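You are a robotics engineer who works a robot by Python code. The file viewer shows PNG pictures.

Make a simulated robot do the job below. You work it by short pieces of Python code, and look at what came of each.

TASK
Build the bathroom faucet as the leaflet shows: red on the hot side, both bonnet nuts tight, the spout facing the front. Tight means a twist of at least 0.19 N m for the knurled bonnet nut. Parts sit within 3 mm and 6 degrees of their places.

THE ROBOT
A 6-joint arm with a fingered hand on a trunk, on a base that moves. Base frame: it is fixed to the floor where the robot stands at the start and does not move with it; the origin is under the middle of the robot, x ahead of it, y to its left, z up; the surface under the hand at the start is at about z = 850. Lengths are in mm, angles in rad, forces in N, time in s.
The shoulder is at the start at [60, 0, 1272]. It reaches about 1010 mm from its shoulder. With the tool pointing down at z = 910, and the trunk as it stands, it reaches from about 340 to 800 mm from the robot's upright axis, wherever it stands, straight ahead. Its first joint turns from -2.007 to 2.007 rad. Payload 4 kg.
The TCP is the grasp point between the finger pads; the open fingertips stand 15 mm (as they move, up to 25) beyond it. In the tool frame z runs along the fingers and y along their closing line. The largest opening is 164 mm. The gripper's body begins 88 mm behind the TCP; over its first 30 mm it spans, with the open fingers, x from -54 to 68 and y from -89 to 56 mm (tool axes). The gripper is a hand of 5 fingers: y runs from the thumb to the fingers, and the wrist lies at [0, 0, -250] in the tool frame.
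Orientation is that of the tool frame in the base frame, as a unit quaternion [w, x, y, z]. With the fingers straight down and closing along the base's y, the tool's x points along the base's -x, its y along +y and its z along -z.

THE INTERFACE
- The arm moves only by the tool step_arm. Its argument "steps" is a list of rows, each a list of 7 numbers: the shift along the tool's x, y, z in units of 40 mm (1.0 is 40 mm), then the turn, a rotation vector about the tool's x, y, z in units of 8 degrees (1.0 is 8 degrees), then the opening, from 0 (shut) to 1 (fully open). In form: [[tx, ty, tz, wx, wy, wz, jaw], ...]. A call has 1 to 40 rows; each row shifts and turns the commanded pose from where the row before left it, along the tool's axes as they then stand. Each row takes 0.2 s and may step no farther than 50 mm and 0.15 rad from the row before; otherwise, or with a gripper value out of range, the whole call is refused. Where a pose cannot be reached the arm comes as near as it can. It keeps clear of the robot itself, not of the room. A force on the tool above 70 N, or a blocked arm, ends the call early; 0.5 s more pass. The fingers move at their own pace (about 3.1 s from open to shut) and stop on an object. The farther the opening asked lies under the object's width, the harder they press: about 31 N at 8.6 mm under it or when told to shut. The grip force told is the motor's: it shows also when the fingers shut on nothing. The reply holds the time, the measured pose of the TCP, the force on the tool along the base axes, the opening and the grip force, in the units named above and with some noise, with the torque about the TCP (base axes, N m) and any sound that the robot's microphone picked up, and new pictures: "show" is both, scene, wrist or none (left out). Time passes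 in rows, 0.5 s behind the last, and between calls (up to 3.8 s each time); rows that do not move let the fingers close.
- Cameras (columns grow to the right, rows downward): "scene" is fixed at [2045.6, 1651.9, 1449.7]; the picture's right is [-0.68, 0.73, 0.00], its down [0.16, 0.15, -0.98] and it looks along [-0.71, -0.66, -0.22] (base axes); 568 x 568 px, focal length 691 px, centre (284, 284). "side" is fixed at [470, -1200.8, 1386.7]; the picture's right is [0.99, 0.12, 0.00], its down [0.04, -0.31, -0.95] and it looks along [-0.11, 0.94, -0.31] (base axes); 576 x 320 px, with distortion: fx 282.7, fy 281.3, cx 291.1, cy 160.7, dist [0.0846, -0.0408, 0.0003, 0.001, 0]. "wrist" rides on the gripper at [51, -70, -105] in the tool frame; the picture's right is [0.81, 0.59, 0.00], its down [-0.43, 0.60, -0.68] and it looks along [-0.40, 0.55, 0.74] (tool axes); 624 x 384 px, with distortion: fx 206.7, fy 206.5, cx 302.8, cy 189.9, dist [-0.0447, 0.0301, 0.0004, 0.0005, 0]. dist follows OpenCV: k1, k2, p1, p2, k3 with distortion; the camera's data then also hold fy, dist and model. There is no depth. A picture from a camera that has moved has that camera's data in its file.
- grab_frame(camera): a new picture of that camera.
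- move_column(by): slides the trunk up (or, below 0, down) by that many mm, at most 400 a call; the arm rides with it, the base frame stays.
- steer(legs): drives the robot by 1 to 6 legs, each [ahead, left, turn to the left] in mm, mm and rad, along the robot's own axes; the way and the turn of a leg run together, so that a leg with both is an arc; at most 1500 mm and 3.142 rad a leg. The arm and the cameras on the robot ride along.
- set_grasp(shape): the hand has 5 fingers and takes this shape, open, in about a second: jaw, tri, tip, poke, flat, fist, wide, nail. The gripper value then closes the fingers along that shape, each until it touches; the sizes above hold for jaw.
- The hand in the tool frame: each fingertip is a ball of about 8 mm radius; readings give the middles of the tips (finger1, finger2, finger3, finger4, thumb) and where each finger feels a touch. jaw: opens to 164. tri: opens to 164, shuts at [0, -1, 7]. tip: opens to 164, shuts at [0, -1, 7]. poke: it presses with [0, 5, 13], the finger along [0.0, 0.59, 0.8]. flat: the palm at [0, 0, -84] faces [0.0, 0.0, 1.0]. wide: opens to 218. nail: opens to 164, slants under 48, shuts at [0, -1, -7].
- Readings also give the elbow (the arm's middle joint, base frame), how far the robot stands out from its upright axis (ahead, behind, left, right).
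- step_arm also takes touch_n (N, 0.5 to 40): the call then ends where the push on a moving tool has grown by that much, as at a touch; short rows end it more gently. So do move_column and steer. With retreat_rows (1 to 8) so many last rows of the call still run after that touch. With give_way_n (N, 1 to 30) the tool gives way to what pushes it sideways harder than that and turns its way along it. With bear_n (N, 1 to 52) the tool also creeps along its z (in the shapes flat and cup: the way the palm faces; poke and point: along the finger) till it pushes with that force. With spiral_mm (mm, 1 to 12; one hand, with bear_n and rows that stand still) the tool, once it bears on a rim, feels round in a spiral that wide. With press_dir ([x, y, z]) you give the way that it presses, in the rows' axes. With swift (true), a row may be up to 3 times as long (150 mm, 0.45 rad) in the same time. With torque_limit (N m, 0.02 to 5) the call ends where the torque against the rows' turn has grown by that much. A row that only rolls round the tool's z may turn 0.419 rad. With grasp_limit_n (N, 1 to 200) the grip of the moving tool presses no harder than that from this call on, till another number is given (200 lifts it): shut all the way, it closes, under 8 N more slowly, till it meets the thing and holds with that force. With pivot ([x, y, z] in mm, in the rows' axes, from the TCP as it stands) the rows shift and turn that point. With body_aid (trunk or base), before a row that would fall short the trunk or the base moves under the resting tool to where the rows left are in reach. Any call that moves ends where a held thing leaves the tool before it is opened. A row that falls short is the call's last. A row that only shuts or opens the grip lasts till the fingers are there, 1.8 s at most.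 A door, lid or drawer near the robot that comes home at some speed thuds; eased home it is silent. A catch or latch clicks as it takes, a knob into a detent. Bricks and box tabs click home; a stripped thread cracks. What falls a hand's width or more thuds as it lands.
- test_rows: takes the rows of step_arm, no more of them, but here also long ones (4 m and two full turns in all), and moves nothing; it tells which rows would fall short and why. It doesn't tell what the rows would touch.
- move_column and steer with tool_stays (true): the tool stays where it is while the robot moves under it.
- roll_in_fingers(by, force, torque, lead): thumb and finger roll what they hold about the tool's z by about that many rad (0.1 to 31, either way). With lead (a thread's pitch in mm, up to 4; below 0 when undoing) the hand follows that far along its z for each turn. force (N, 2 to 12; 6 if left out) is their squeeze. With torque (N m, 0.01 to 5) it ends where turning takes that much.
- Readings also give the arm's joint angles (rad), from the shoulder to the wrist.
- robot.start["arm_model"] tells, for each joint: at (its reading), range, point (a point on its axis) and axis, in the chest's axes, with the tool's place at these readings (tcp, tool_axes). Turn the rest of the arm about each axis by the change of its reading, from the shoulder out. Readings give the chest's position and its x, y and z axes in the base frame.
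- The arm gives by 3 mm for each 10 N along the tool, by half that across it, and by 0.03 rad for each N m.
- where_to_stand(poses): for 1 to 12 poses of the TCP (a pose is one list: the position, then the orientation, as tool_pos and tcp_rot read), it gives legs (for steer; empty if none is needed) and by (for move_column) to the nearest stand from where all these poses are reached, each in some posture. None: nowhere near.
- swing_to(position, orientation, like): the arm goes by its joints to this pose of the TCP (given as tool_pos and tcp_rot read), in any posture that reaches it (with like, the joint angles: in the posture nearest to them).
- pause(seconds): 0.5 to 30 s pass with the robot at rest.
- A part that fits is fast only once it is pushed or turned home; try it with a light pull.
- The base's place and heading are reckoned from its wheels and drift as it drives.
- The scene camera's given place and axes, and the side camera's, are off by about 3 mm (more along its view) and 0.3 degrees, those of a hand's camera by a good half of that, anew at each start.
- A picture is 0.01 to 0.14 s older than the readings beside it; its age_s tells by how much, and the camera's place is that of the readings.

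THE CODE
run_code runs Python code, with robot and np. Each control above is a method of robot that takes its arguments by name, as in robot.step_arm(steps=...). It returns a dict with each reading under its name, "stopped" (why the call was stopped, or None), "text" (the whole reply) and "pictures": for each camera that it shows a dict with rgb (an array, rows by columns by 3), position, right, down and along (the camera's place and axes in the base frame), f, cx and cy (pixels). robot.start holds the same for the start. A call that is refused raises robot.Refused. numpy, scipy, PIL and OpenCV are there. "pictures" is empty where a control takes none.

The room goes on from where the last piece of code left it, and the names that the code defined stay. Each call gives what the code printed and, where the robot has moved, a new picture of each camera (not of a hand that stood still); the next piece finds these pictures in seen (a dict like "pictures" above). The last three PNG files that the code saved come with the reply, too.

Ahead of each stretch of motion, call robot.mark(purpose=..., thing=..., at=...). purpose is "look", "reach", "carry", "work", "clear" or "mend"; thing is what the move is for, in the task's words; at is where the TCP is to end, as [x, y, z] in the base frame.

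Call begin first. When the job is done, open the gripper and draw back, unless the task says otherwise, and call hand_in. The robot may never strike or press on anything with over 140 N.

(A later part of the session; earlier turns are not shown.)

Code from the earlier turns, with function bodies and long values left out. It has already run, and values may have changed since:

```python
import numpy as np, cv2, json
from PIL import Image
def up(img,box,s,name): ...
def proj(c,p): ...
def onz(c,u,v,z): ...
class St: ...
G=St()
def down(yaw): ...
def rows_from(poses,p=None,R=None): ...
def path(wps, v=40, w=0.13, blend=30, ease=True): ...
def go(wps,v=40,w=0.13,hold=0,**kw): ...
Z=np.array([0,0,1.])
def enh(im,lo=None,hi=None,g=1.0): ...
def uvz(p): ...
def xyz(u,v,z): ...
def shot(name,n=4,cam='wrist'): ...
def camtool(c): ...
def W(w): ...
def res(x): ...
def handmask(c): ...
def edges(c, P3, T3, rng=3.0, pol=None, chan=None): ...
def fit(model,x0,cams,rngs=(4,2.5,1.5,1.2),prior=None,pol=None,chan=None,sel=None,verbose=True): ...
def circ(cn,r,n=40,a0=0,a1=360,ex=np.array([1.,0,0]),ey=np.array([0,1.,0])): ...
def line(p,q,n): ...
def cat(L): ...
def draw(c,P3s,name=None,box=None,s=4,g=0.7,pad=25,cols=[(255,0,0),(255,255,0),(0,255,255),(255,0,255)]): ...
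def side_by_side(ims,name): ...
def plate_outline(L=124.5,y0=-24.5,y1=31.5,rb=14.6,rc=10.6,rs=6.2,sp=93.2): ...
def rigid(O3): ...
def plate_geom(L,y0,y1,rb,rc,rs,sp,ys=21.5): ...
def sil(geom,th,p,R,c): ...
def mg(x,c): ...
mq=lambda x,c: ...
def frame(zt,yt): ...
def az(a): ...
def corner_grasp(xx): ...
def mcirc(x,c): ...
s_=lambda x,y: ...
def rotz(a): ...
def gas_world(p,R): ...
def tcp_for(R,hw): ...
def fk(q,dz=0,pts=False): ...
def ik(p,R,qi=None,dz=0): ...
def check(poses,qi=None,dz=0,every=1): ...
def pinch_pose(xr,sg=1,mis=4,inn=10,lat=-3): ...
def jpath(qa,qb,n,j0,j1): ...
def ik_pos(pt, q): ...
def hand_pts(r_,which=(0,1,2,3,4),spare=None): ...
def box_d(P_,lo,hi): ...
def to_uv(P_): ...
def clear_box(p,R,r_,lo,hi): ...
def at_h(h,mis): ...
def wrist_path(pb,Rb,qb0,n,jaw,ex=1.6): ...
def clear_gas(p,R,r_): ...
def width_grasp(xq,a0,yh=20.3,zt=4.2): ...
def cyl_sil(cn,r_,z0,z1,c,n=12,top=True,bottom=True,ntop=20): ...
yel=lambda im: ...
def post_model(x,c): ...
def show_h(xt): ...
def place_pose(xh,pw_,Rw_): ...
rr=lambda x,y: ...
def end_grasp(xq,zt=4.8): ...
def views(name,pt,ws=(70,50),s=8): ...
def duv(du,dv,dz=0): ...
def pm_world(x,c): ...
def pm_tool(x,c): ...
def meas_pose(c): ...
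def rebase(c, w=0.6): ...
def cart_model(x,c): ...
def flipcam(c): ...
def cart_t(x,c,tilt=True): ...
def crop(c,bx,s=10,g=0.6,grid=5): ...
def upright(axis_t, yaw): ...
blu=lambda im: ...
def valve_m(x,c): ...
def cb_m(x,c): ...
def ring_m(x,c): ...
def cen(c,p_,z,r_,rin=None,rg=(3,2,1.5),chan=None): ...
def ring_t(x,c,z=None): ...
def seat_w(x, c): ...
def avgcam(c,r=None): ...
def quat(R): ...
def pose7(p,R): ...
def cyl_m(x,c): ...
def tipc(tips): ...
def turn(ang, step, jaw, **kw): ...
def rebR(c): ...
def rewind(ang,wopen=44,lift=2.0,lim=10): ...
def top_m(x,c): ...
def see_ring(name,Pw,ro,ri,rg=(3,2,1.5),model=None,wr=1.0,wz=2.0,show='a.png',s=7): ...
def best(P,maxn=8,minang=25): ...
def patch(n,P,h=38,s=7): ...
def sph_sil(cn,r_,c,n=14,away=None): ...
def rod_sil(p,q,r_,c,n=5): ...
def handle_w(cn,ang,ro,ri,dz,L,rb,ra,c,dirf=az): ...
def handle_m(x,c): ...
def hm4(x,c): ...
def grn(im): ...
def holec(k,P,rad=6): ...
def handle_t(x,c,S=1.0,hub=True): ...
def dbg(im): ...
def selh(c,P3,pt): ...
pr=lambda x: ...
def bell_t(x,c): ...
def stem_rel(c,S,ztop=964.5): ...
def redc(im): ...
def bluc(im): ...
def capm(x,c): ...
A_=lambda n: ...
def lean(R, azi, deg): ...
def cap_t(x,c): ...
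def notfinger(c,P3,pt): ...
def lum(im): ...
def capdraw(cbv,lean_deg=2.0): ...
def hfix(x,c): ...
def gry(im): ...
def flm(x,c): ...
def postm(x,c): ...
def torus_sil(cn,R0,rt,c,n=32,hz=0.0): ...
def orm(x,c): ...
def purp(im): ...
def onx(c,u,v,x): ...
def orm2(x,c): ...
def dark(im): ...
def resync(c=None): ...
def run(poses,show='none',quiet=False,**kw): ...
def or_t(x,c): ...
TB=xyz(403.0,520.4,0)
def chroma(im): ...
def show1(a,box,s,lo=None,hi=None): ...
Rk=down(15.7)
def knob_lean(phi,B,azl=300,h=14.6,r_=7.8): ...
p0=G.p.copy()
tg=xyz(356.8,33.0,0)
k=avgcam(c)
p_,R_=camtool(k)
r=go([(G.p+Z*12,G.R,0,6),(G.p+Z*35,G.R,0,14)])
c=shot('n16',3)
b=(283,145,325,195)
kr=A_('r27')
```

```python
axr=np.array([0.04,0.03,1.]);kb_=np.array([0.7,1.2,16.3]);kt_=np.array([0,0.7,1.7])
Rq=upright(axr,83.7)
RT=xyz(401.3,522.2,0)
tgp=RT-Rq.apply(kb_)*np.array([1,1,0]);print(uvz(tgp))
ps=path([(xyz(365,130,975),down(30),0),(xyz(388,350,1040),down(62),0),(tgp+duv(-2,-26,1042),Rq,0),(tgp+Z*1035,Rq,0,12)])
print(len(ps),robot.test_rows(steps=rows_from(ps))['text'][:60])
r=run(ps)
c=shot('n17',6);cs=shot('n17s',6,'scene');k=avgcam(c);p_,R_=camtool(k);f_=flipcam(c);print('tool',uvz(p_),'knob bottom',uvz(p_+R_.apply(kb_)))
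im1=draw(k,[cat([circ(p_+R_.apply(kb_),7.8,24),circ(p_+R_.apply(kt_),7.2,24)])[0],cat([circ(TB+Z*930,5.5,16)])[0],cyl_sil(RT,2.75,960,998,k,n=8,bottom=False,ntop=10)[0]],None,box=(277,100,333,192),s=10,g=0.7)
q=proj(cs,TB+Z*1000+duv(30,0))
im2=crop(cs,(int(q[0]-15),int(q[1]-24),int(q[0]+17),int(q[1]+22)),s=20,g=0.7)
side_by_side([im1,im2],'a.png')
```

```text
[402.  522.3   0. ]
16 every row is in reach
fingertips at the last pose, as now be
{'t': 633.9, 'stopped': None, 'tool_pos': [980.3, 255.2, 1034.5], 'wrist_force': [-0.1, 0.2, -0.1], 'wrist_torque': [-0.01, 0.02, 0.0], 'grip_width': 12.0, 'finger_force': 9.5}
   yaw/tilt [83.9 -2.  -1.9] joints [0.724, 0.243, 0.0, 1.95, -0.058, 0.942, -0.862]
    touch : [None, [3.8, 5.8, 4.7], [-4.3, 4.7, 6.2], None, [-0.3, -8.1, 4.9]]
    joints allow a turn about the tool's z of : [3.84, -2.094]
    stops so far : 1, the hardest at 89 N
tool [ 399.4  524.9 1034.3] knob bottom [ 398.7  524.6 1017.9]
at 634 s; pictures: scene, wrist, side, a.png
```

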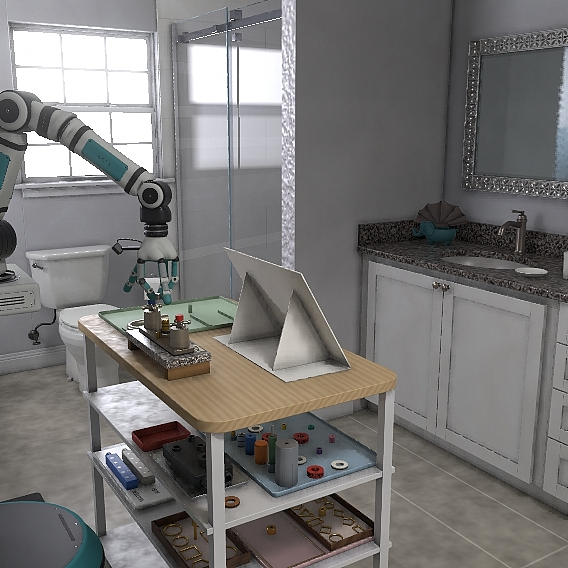

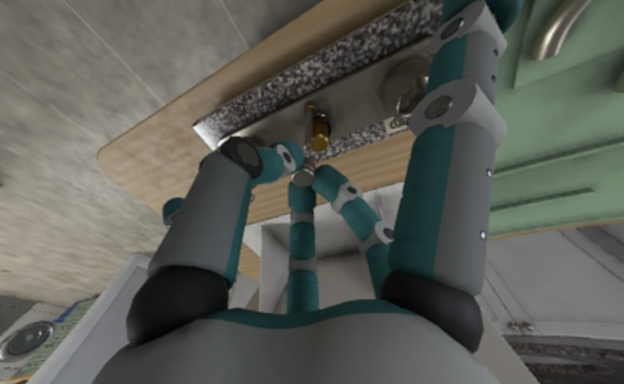

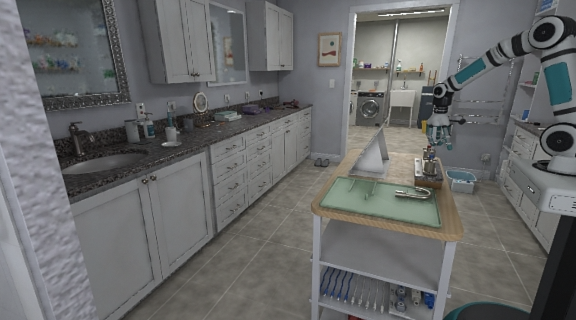

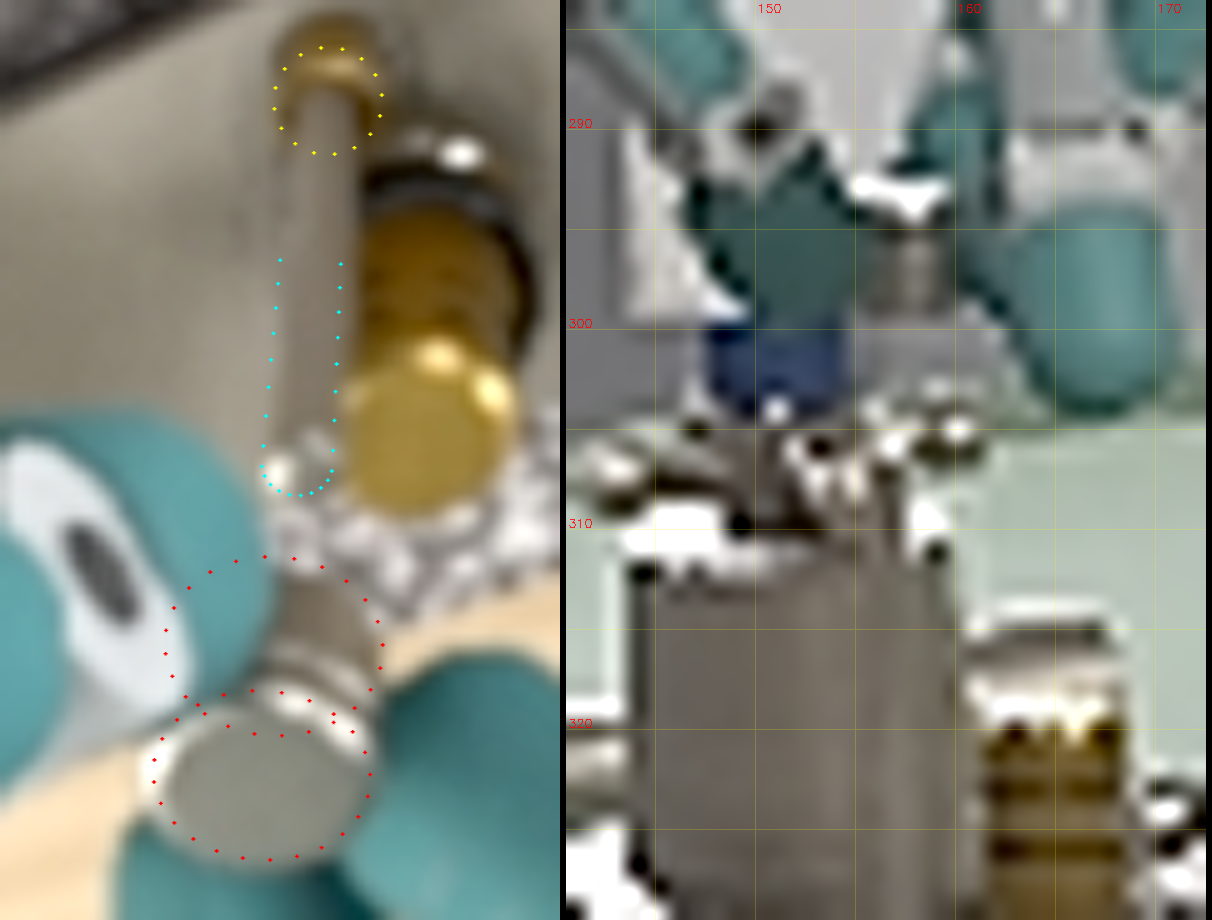

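```python
resync(c)
p0=G.p*np.array([1,1,0])+duv(2.85,-2.9)*0.95
r=go([(p0+Z*1024,Rq,0,4),(p0+Z*1018,Rq,0,3),(p0+Z*998,Rq,0,2.5)],touch_n=3)
print(uvz(G.p))
c=shot('n18',4);cs=shot('n18s',4,'scene');k=avgcam(c);p_,R_=camtool(k);print('tool',uvz(p_),'knob bottom',uvz(p_+R_.apply(kb_)))
im1=draw(k,[cat([circ(p_+R_.apply(kb_),7.8,24),circ(p_+R_.apply(kt_),7.2,24)])[0],cat([circ(TB+Z*930,5.5,16)])[0]],None,box=(277,100,333,192),s=10,g=0.7)
im2=crop(cs,(int(q[0]-15),int(q[1]-24),int(q[0]+17),int(q[1]+22)),s=20,g=0.7)
side_by_side([im1,im2],'a.png')
```

```text
{'t': 636.8, 'stopped': "stopped in row 12: the force on the tool changed by as much as was asked; the commanded pose now lies on the row's line, as far along as the tool got", 'tool_pos': [979.4, 249.9, 1006.7], 'wrist_force': [-0.6, -0.9, 0.3], 'wrist_torque': [0.03, 0.0, -0.01], 'grip_width': 12.0, 'finger_force': 10.4}
   yaw/tilt [83.9 -2.4 -1.7] joints [0.721, 0.267, 0.0, 1.993, -0.059, 0.866, -0.855]
    touch : [None, [5.1, 5.9, 5.1], [-4.0, 5.1, 5.7], None, [0.3, -8.0, 4.8]]
    joints allow a turn about the tool's z of : [3.84, -2.094]
    stops so far : 1, the hardest at 89 N
    stopped in row 12 : the force on the tool changed by as much as was asked; the commanded pose now lies on the row's line, as far along as the tool got
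[ 400.4  519.9 1006.7]
tool [ 401.8  519.2 1006.8] knob bottom [401.  519.  990.4]
at 637 s; pictures: scene, wrist, side, a.png
```

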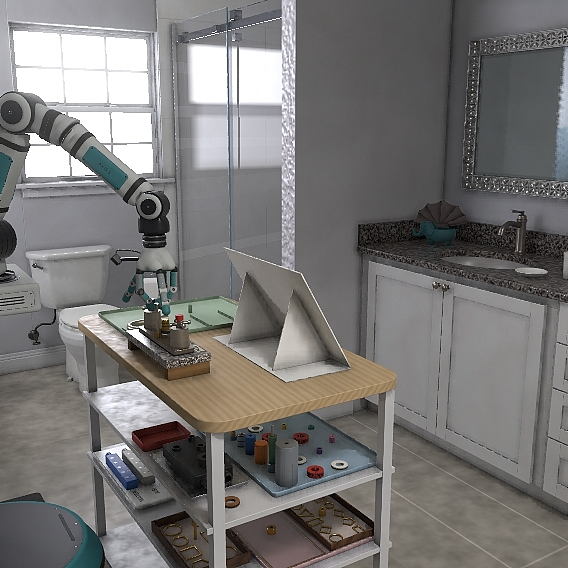

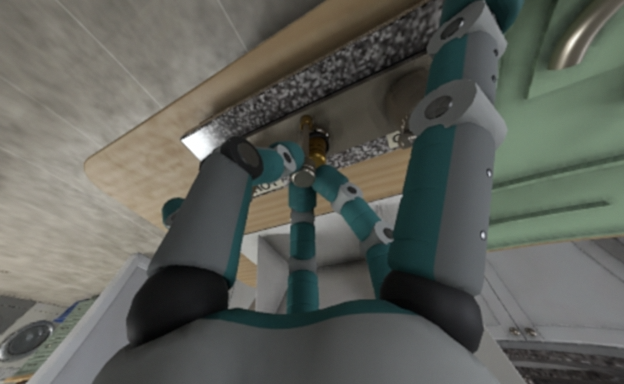

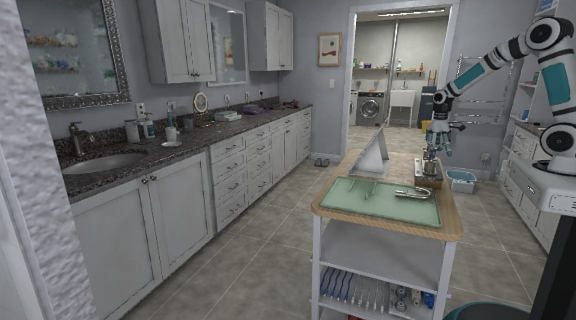

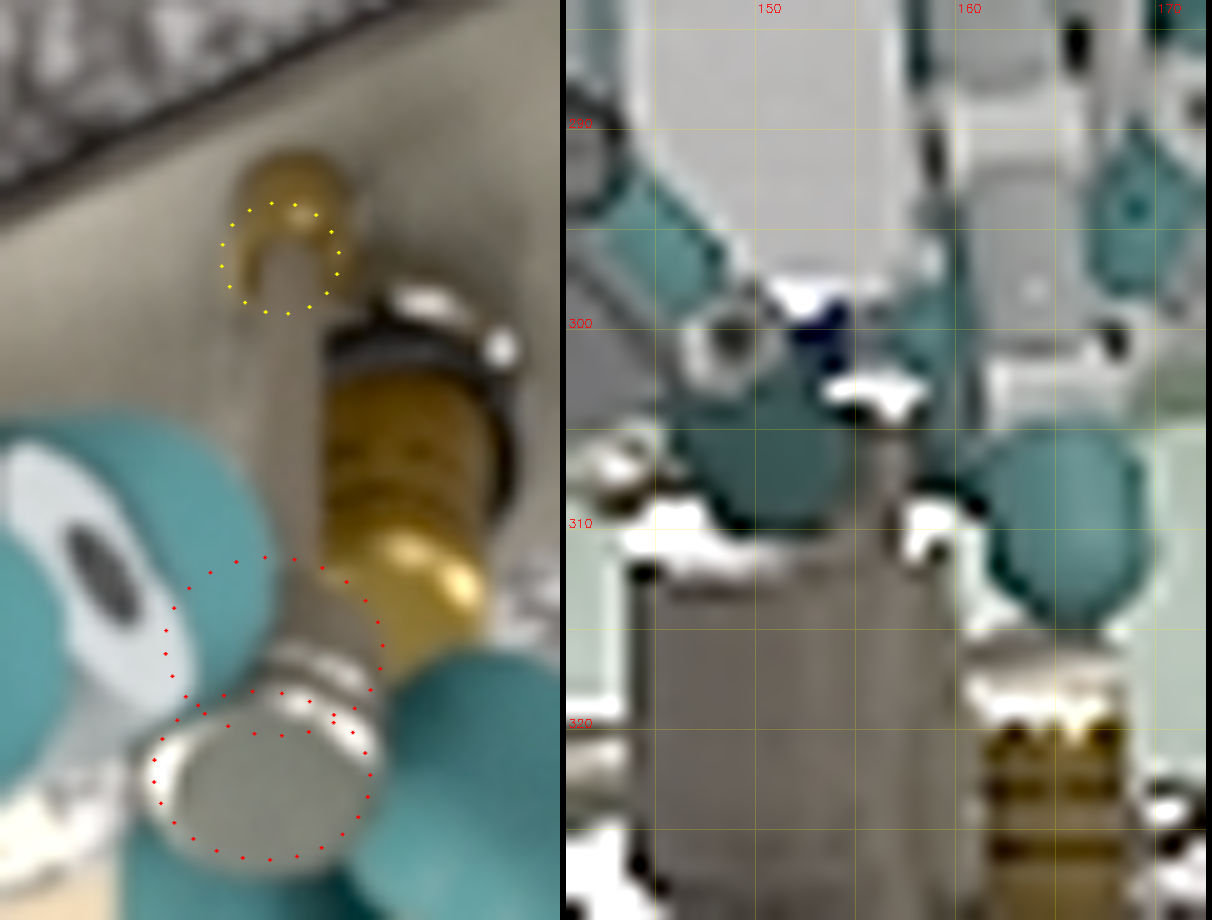

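```python
import inspect
print(G.p,uvz(G.p),G.R,G.j)
print(G.last['text'])
```

```text
[ 979.4  249.9 1006.7] [ 400.4  519.9 1006.7] Rotation.from_matrix(array([[-0.10665398, -0.99374247,  0.03317893],
                            [-0.99344258,  0.10788549,  0.03784909],
                            [-0.04119177, -0.0289246 , -0.9987325 ]])) 0.0
t: 636.8
tool_pos: [979.4, 249.9, 1006.7]
tcp_rot: [0.025, -0.668, 0.744, 0.003]
wrist_force: [-0.6, -0.9, 0.3]
wrist_torque: [0.03, 0.0, -0.01]
grip_width: 12.0
finger_force: 10.4
shape: tri
fingertips: [[100.2, -32.1, 0.3], [8.3, 9.7, 6.5], [-7.3, 8.6, 6.6], [-96.2, -30.6, 2.7], [-0.4, -14.0, 6.2]]
touch: [-, [5.1, 5.9, 5.1], [-4.0, 5.1, 5.7], -, [0.3, -8.0, 4.8]]
joint angles: [0.721, 0.267, 0.0, 1.993, -0.059, 0.866, -0.855]
elbow: [1153.6, -42.9, 1484.6]
joints allow a turn about the tool's z of: [3.84, -2.094]
trunk travel left (down, up): [-683.0, 307.0]
robot x, y, heading: [1282.1, -168.7, 2.862]
stands out: [473.0, 312.0, 319.0, 432.0]
chest position: [1283.0, -168.8, 1154.5]
chest axes: [[-0.9612, 0.2758, -0.0008], [-0.2758, -0.9612, 0.0002], [-0.0008, 0.0004, 1.0]]
stops so far: 1, the hardest at 89 N
stopped in row 12: the force on the tool changed by as much as was asked; the commanded pose now lies on the row's line, as far along as the tool got
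at 637 s; pictures: none, as the robot has not moved
```

```python
c,cs=views('n19',xyz(403+30,520,990),ws=(50,45),s=9)
sd=shot('n19d',3,'side')
q=proj(sd,xyz(403,520,990));print(q)
up(enh(sd['rgbf'],g=0.7),(int(q[0]-40),int(q[1]-35),int(q[0]+40),int(q[1]+35)),10,'c.png')
```

```text
[427.2176788  150.35599499]
at 637 s; pictures: a.png, b.png, c.png
```

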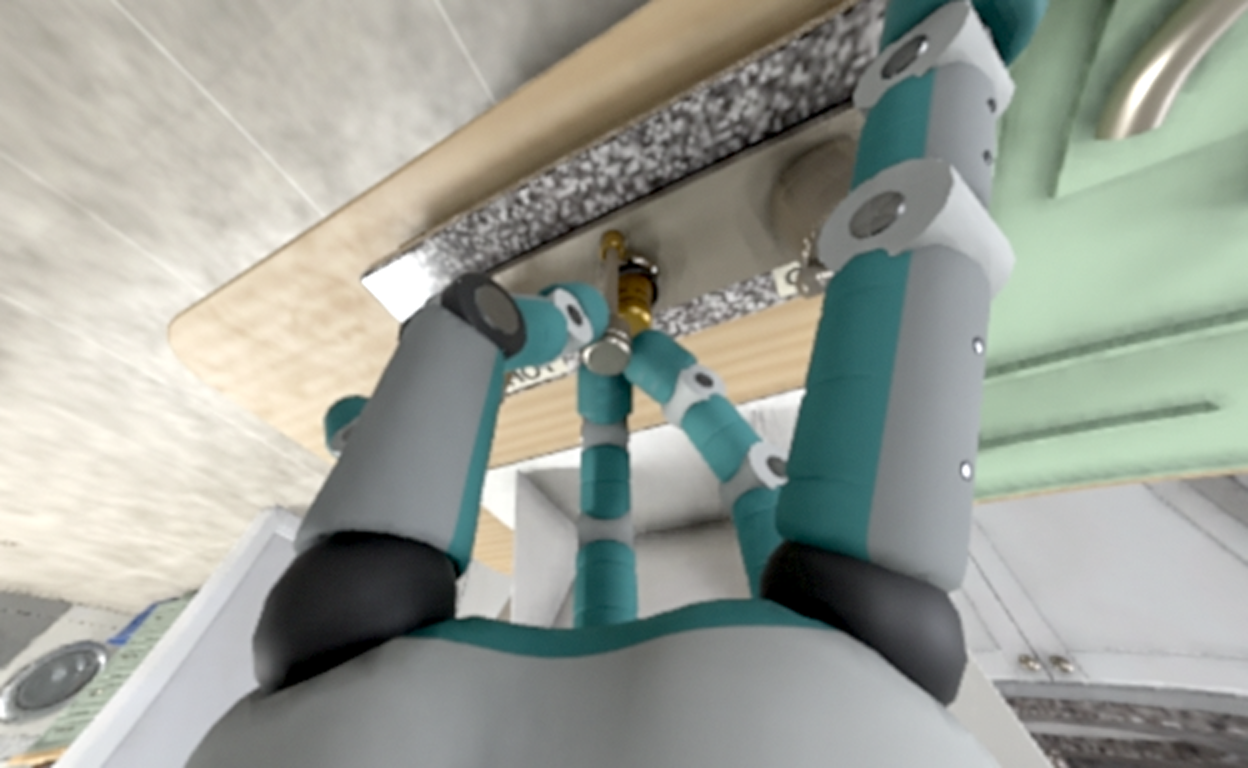

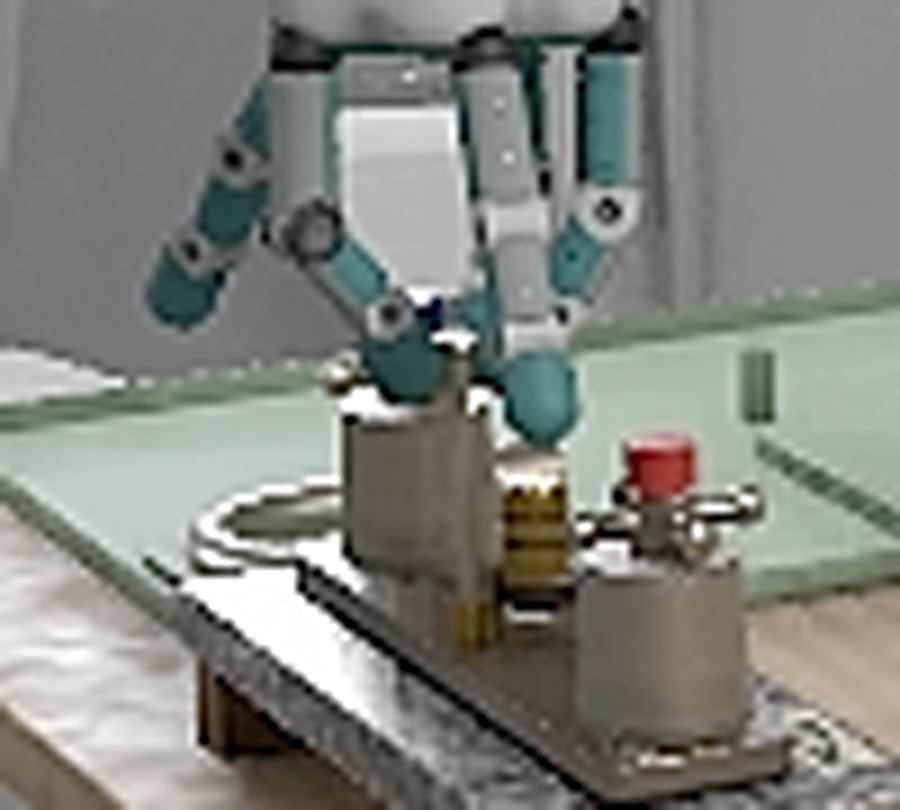

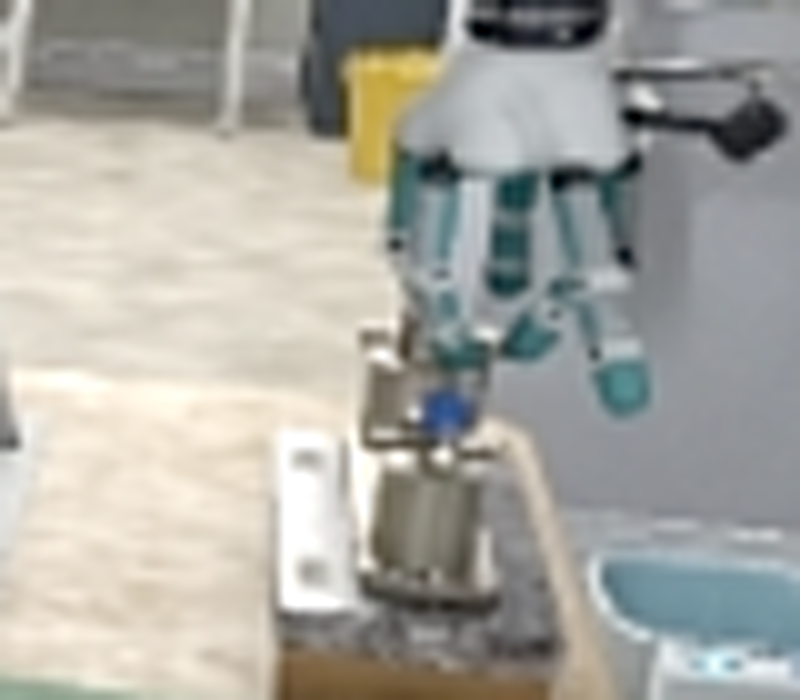

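```python
for n,f in [('leaf1','a.png'),('leaf2','b.png')]:
    c_=G.pics[n]; print(n,c_['rgb'].shape, uvz(np.array(c_['position'])))
    up(enh(c_.get('rgbf',c_['rgb']),g=1.0),(0,0,624,384),2,f)
```

```text
leaf1 (384, 624, 3) [-123.2  621.5 1126.7]
leaf2 (384, 624, 3) [ -99.1  523.6 1098.9]
at 637 s; pictures: a.png, b.png
```

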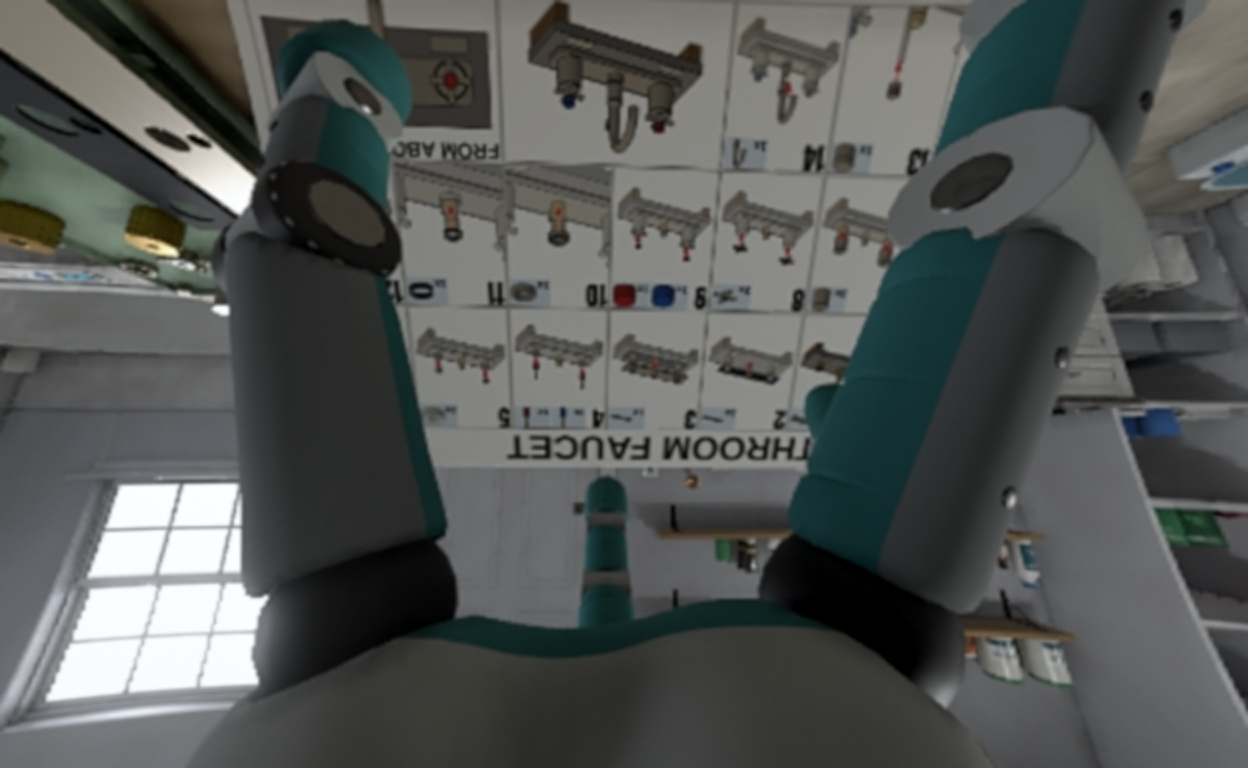

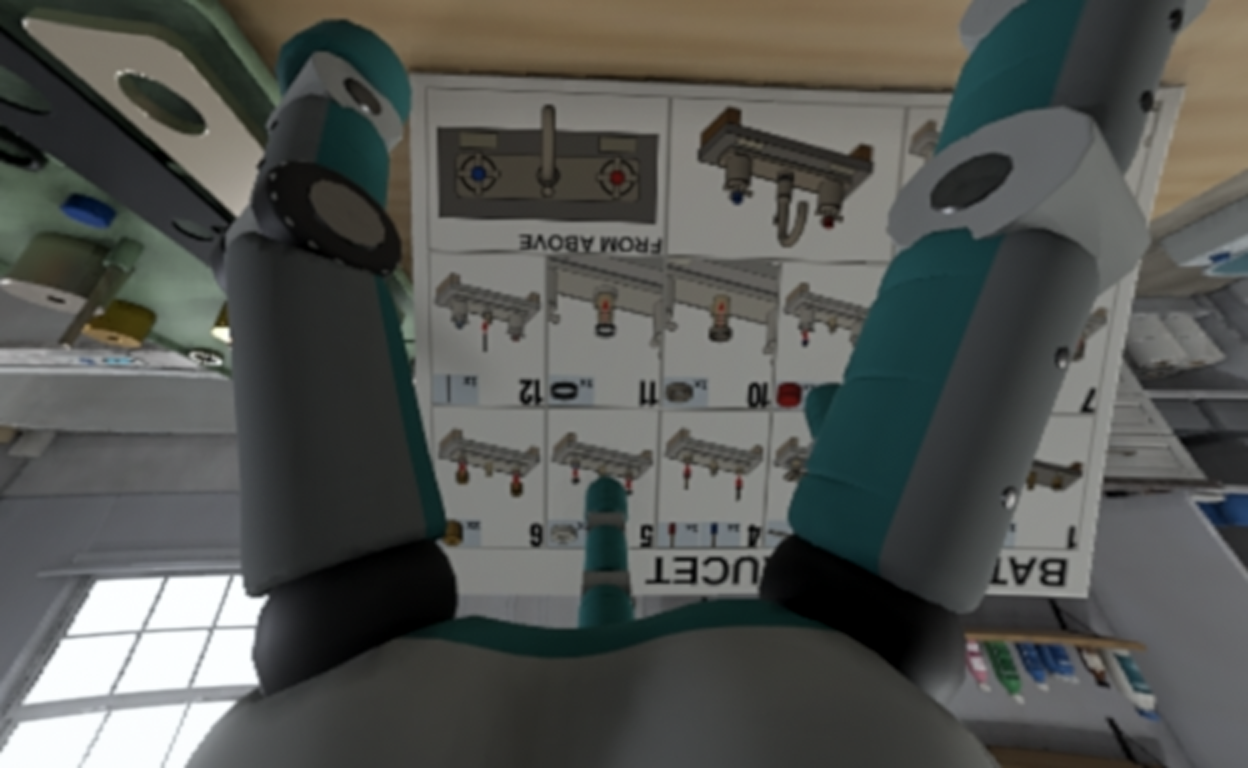

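```python
def upr(c_,box,s,f):
    im=c_.get('rgbf',c_['rgb']).astype(np.float32)[box[1]:box[3],box[0]:box[2]]
    im=im+1.0*(im-cv2.GaussianBlur(im,(0,0),1.0))
    im=cv2.resize(im,None,fx=s,fy=s,interpolation=cv2.INTER_CUBIC)[::-1,::-1]
    im=np.clip(im*1.8,0,255).astype(np.uint8);Image.fromarray(im).save(f)
upr(G.pics['leaf1'],(355,0,485,90),9,'a.png')
upr(G.pics['leaf1'],(250,0,365,90),9,'b.png')
upr(G.pics['leaf2'],(210,40,450,130),5,'c.png')
```

```text
at 637 s; pictures: a.png, b.png, c.png
```

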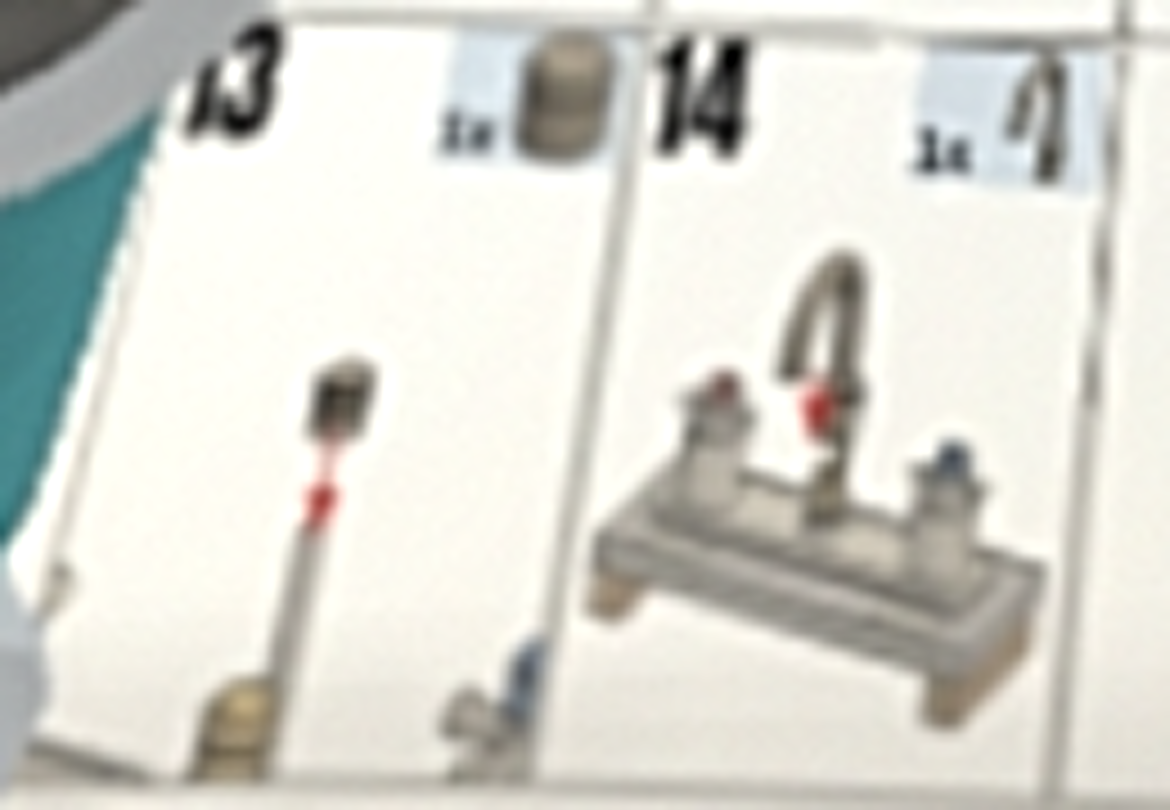

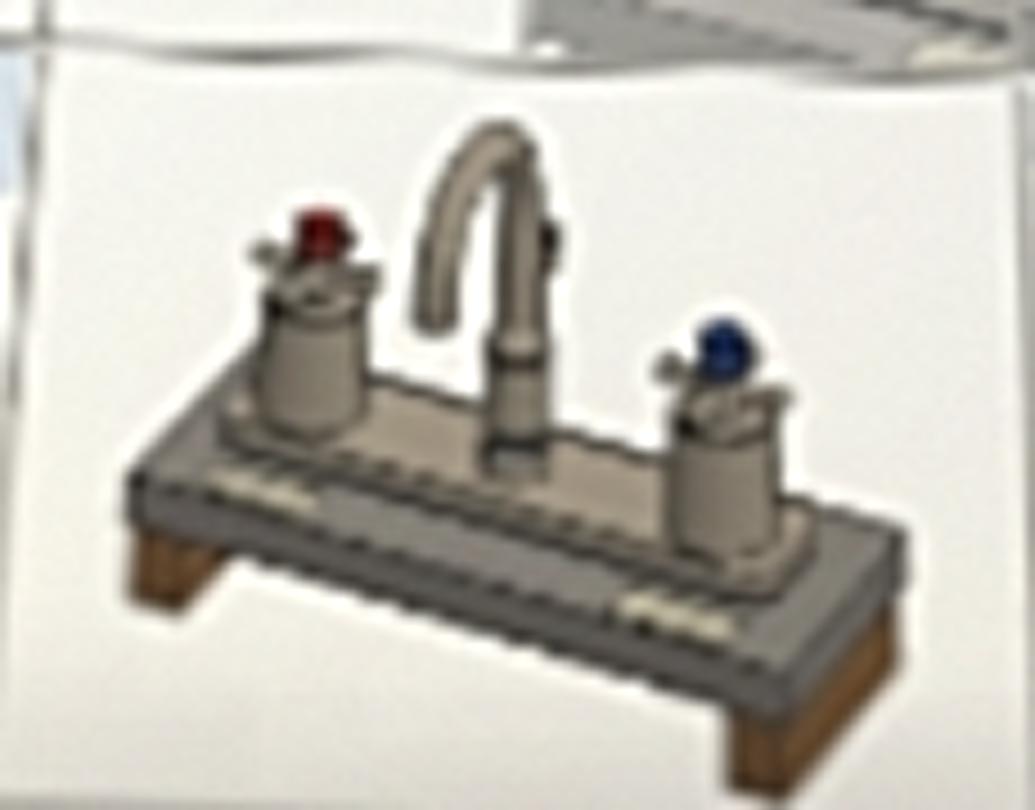

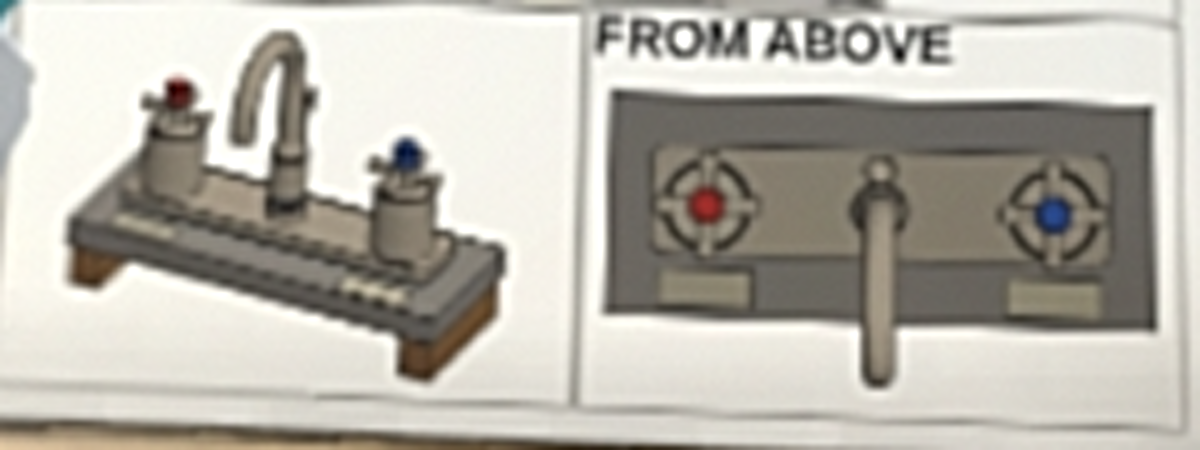

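```python
p0=G.p.copy();R0=G.R
robot.mark(purpose='work',thing='lift rod knob',at=[float(x) for x in p0-4*Z])
ps=[(p0-Z*d,R0,0) for d in np.arange(0.75,5.3,0.75)]
r=run(ps,touch_n=8)
print(r['text'])
print(uvz(np.array(r['tool_pos'])))
```

```text
{'t': 638.7, 'stopped': None, 'tool_pos': [983.9, 252.0, 1003.5], 'wrist_force': [-0.2, -0.8, 7.2], 'wrist_torque': [0.02, -0.01, 0.03], 'grip_width': 12.8, 'finger_force': 10.2}
   yaw/tilt [83.9 -2.4 -1.5] joints [0.728, 0.274, 0.0, 1.995, -0.059, 0.859, -0.86]
    touch : [None, [4.5, 6.2, 6.6], [-4.3, 5.2, 6.1], None, [-0.1, -7.8, 4.7]]
    joints allow a turn about the tool's z of : [3.84, -2.094]
    stops so far : 1, the hardest at 89 N
t: 638.7
tool_pos: [983.9, 252.0, 1003.5]
tcp_rot: [0.024, -0.668, 0.744, 0.004]
wrist_force: [-0.2, -0.8, 7.2]
wrist_torque: [0.02, -0.01, 0.03]
grip_width: 12.8
finger_force: 10.2
shape: tri
fingertips: [[100.2, -32.1, 0.3], [8.3, 9.7, 6.5], [-6.7, 9.6, 6.3], [-96.2, -30.6, 2.7], [0.7, -13.0, 5.8]]
touch: [-, [4.5, 6.2, 6.6], [-4.3, 5.2, 6.1], -, [-0.1, -7.8, 4.7]]
joint angles: [0.728, 0.274, 0.0, 1.995, -0.059, 0.859, -0.86]
elbow: [1155.8, -42.9, 1485.6]
joints allow a turn about the tool's z of: [3.84, -2.094]
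trunk travel left (down, up): [-683.0, 307.0]
robot x, y, heading: [1282.1, -168.7, 2.862]
stands out: [472.0, 312.0, 319.0, 434.0]
chest position: [1283.3, -169.2, 1154.6]
chest axes: [[-0.9612, 0.2758, -0.0005], [-0.2758, -0.9612, 0.0], [-0.0005, 0.0001, 1.0]]
stops so far: 1, the hardest at 89 N
[ 404.2  523.  1003.5]
at 639 s; pictures: scene, wrist, side
```

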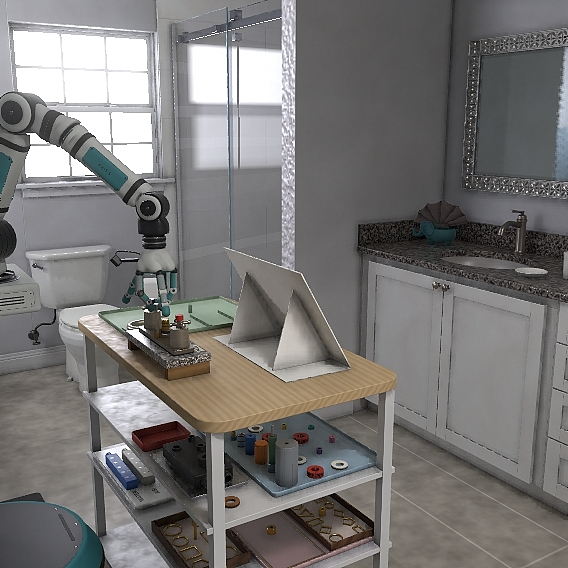

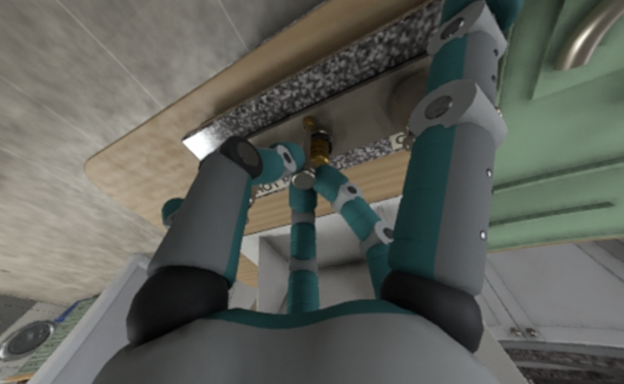

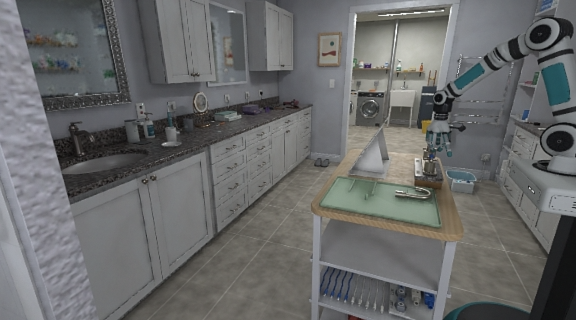

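```python
c,cs=views('n20',xyz(403+30,520,990),ws=(50,45),s=9)
a=crop(A_('n19'),(275,110,340,200),s=8,grid=10);b=crop(A_('n20'),(275,110,340,200),s=8,grid=10)
side_by_side([a,b],'a.png')
def sc(n):
    cs_=G.pics[n];q=proj(cs_,xyz(433,520,990))
    return crop(cs_,(int(q[0]-25),int(q[1]-25),int(q[0]+25),int(q[1]+35)),s=11,grid=10)
side_by_side([sc('n19s'),sc('n20s')],'b.png')
for n in ['n19','n20']: print(uvz(camtool(A_(n))[0]))
```

```text
[ 401.8  519.2 1006.8]
[ 404.5  522.3 1003.7]
at 639 s; pictures: a.png, b.png
```

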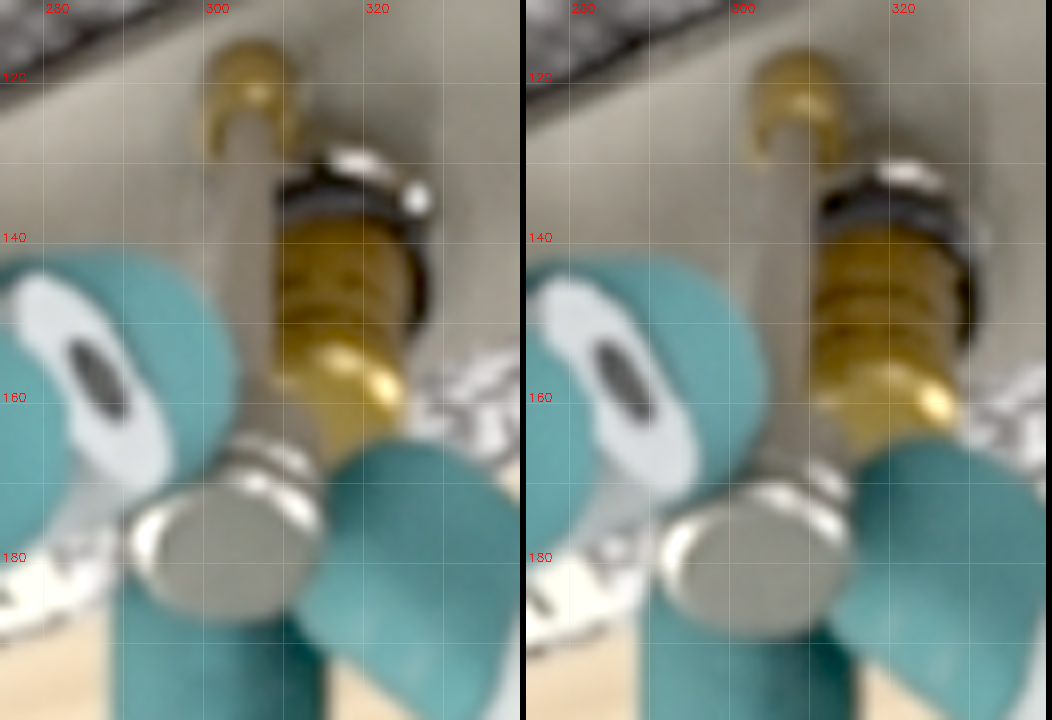

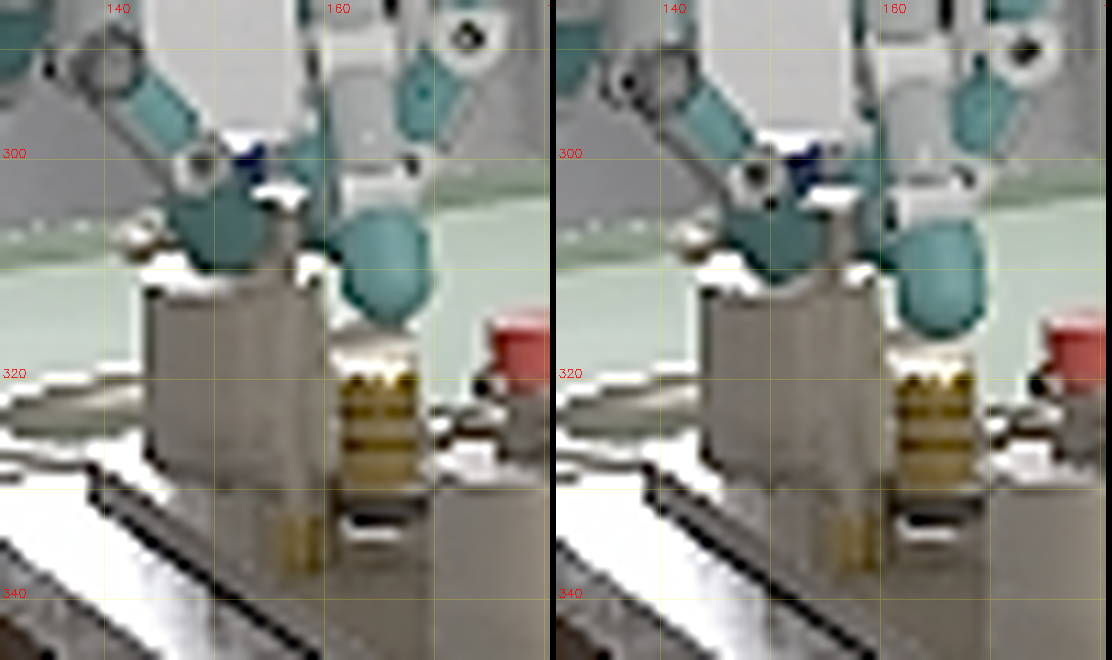

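```python
p0=G.p.copy();R0=G.R
robot.mark(purpose='work',thing='lift rod knob',at=[float(x) for x in np.array(G.last['tool_pos'])-1*Z])
ps=[(p0,R0,0)]+[(p0-Z*d,R0,0) for d in (0.7,1.4,2.1,2.8)]
r=run(ps,touch_n=8,grasp_limit_n=22)
print(r.get('heard'),r.get('fingertips'))
print(uvz(np.array(r['tool_pos'])))
c,cs=views('n21',xyz(403+30,520,990),ws=(50,45),s=9)
side_by_side([crop(A_(n),(275,110,340,200),s=8,grid=10) for n in('n20','n21')],'a.png')
side_by_side([sc('n20s'),sc('n21s')],'b.png')
```

```text
{'t': 640.0, 'stopped': None, 'tool_pos': [981.9, 250.5, 1001.6], 'wrist_force': [-0.1, -0.2, 9.3], 'wrist_torque': [0.01, 0.04, 0.02], 'grip_width': 12.4, 'finger_force': 22.0}
   yaw/tilt [83.7 -2.4 -1.4] joints [0.726, 0.276, 0.0, 1.997, -0.061, 0.853, -0.857]
    touch : [None, [4.6, 6.5, 6.1], [-3.9, 5.1, 6.6], None, [-0.2, -8.2, 5.1]]
    joints allow a turn about the tool's z of : [3.84, -2.094]
    heard : snap
    stops so far : 1, the hardest at 89 N
snap [[100.2, -32.1, 0.3], [7.4, 10.7, 6.1], [-6.7, 9.6, 6.3], [-95.0, -31.2, 2.7], [0.1, -13.2, 5.3]]
[ 402.7  521.1 1001.6]
at 640 s; pictures: scene, wrist, side, a.png, b.png
```

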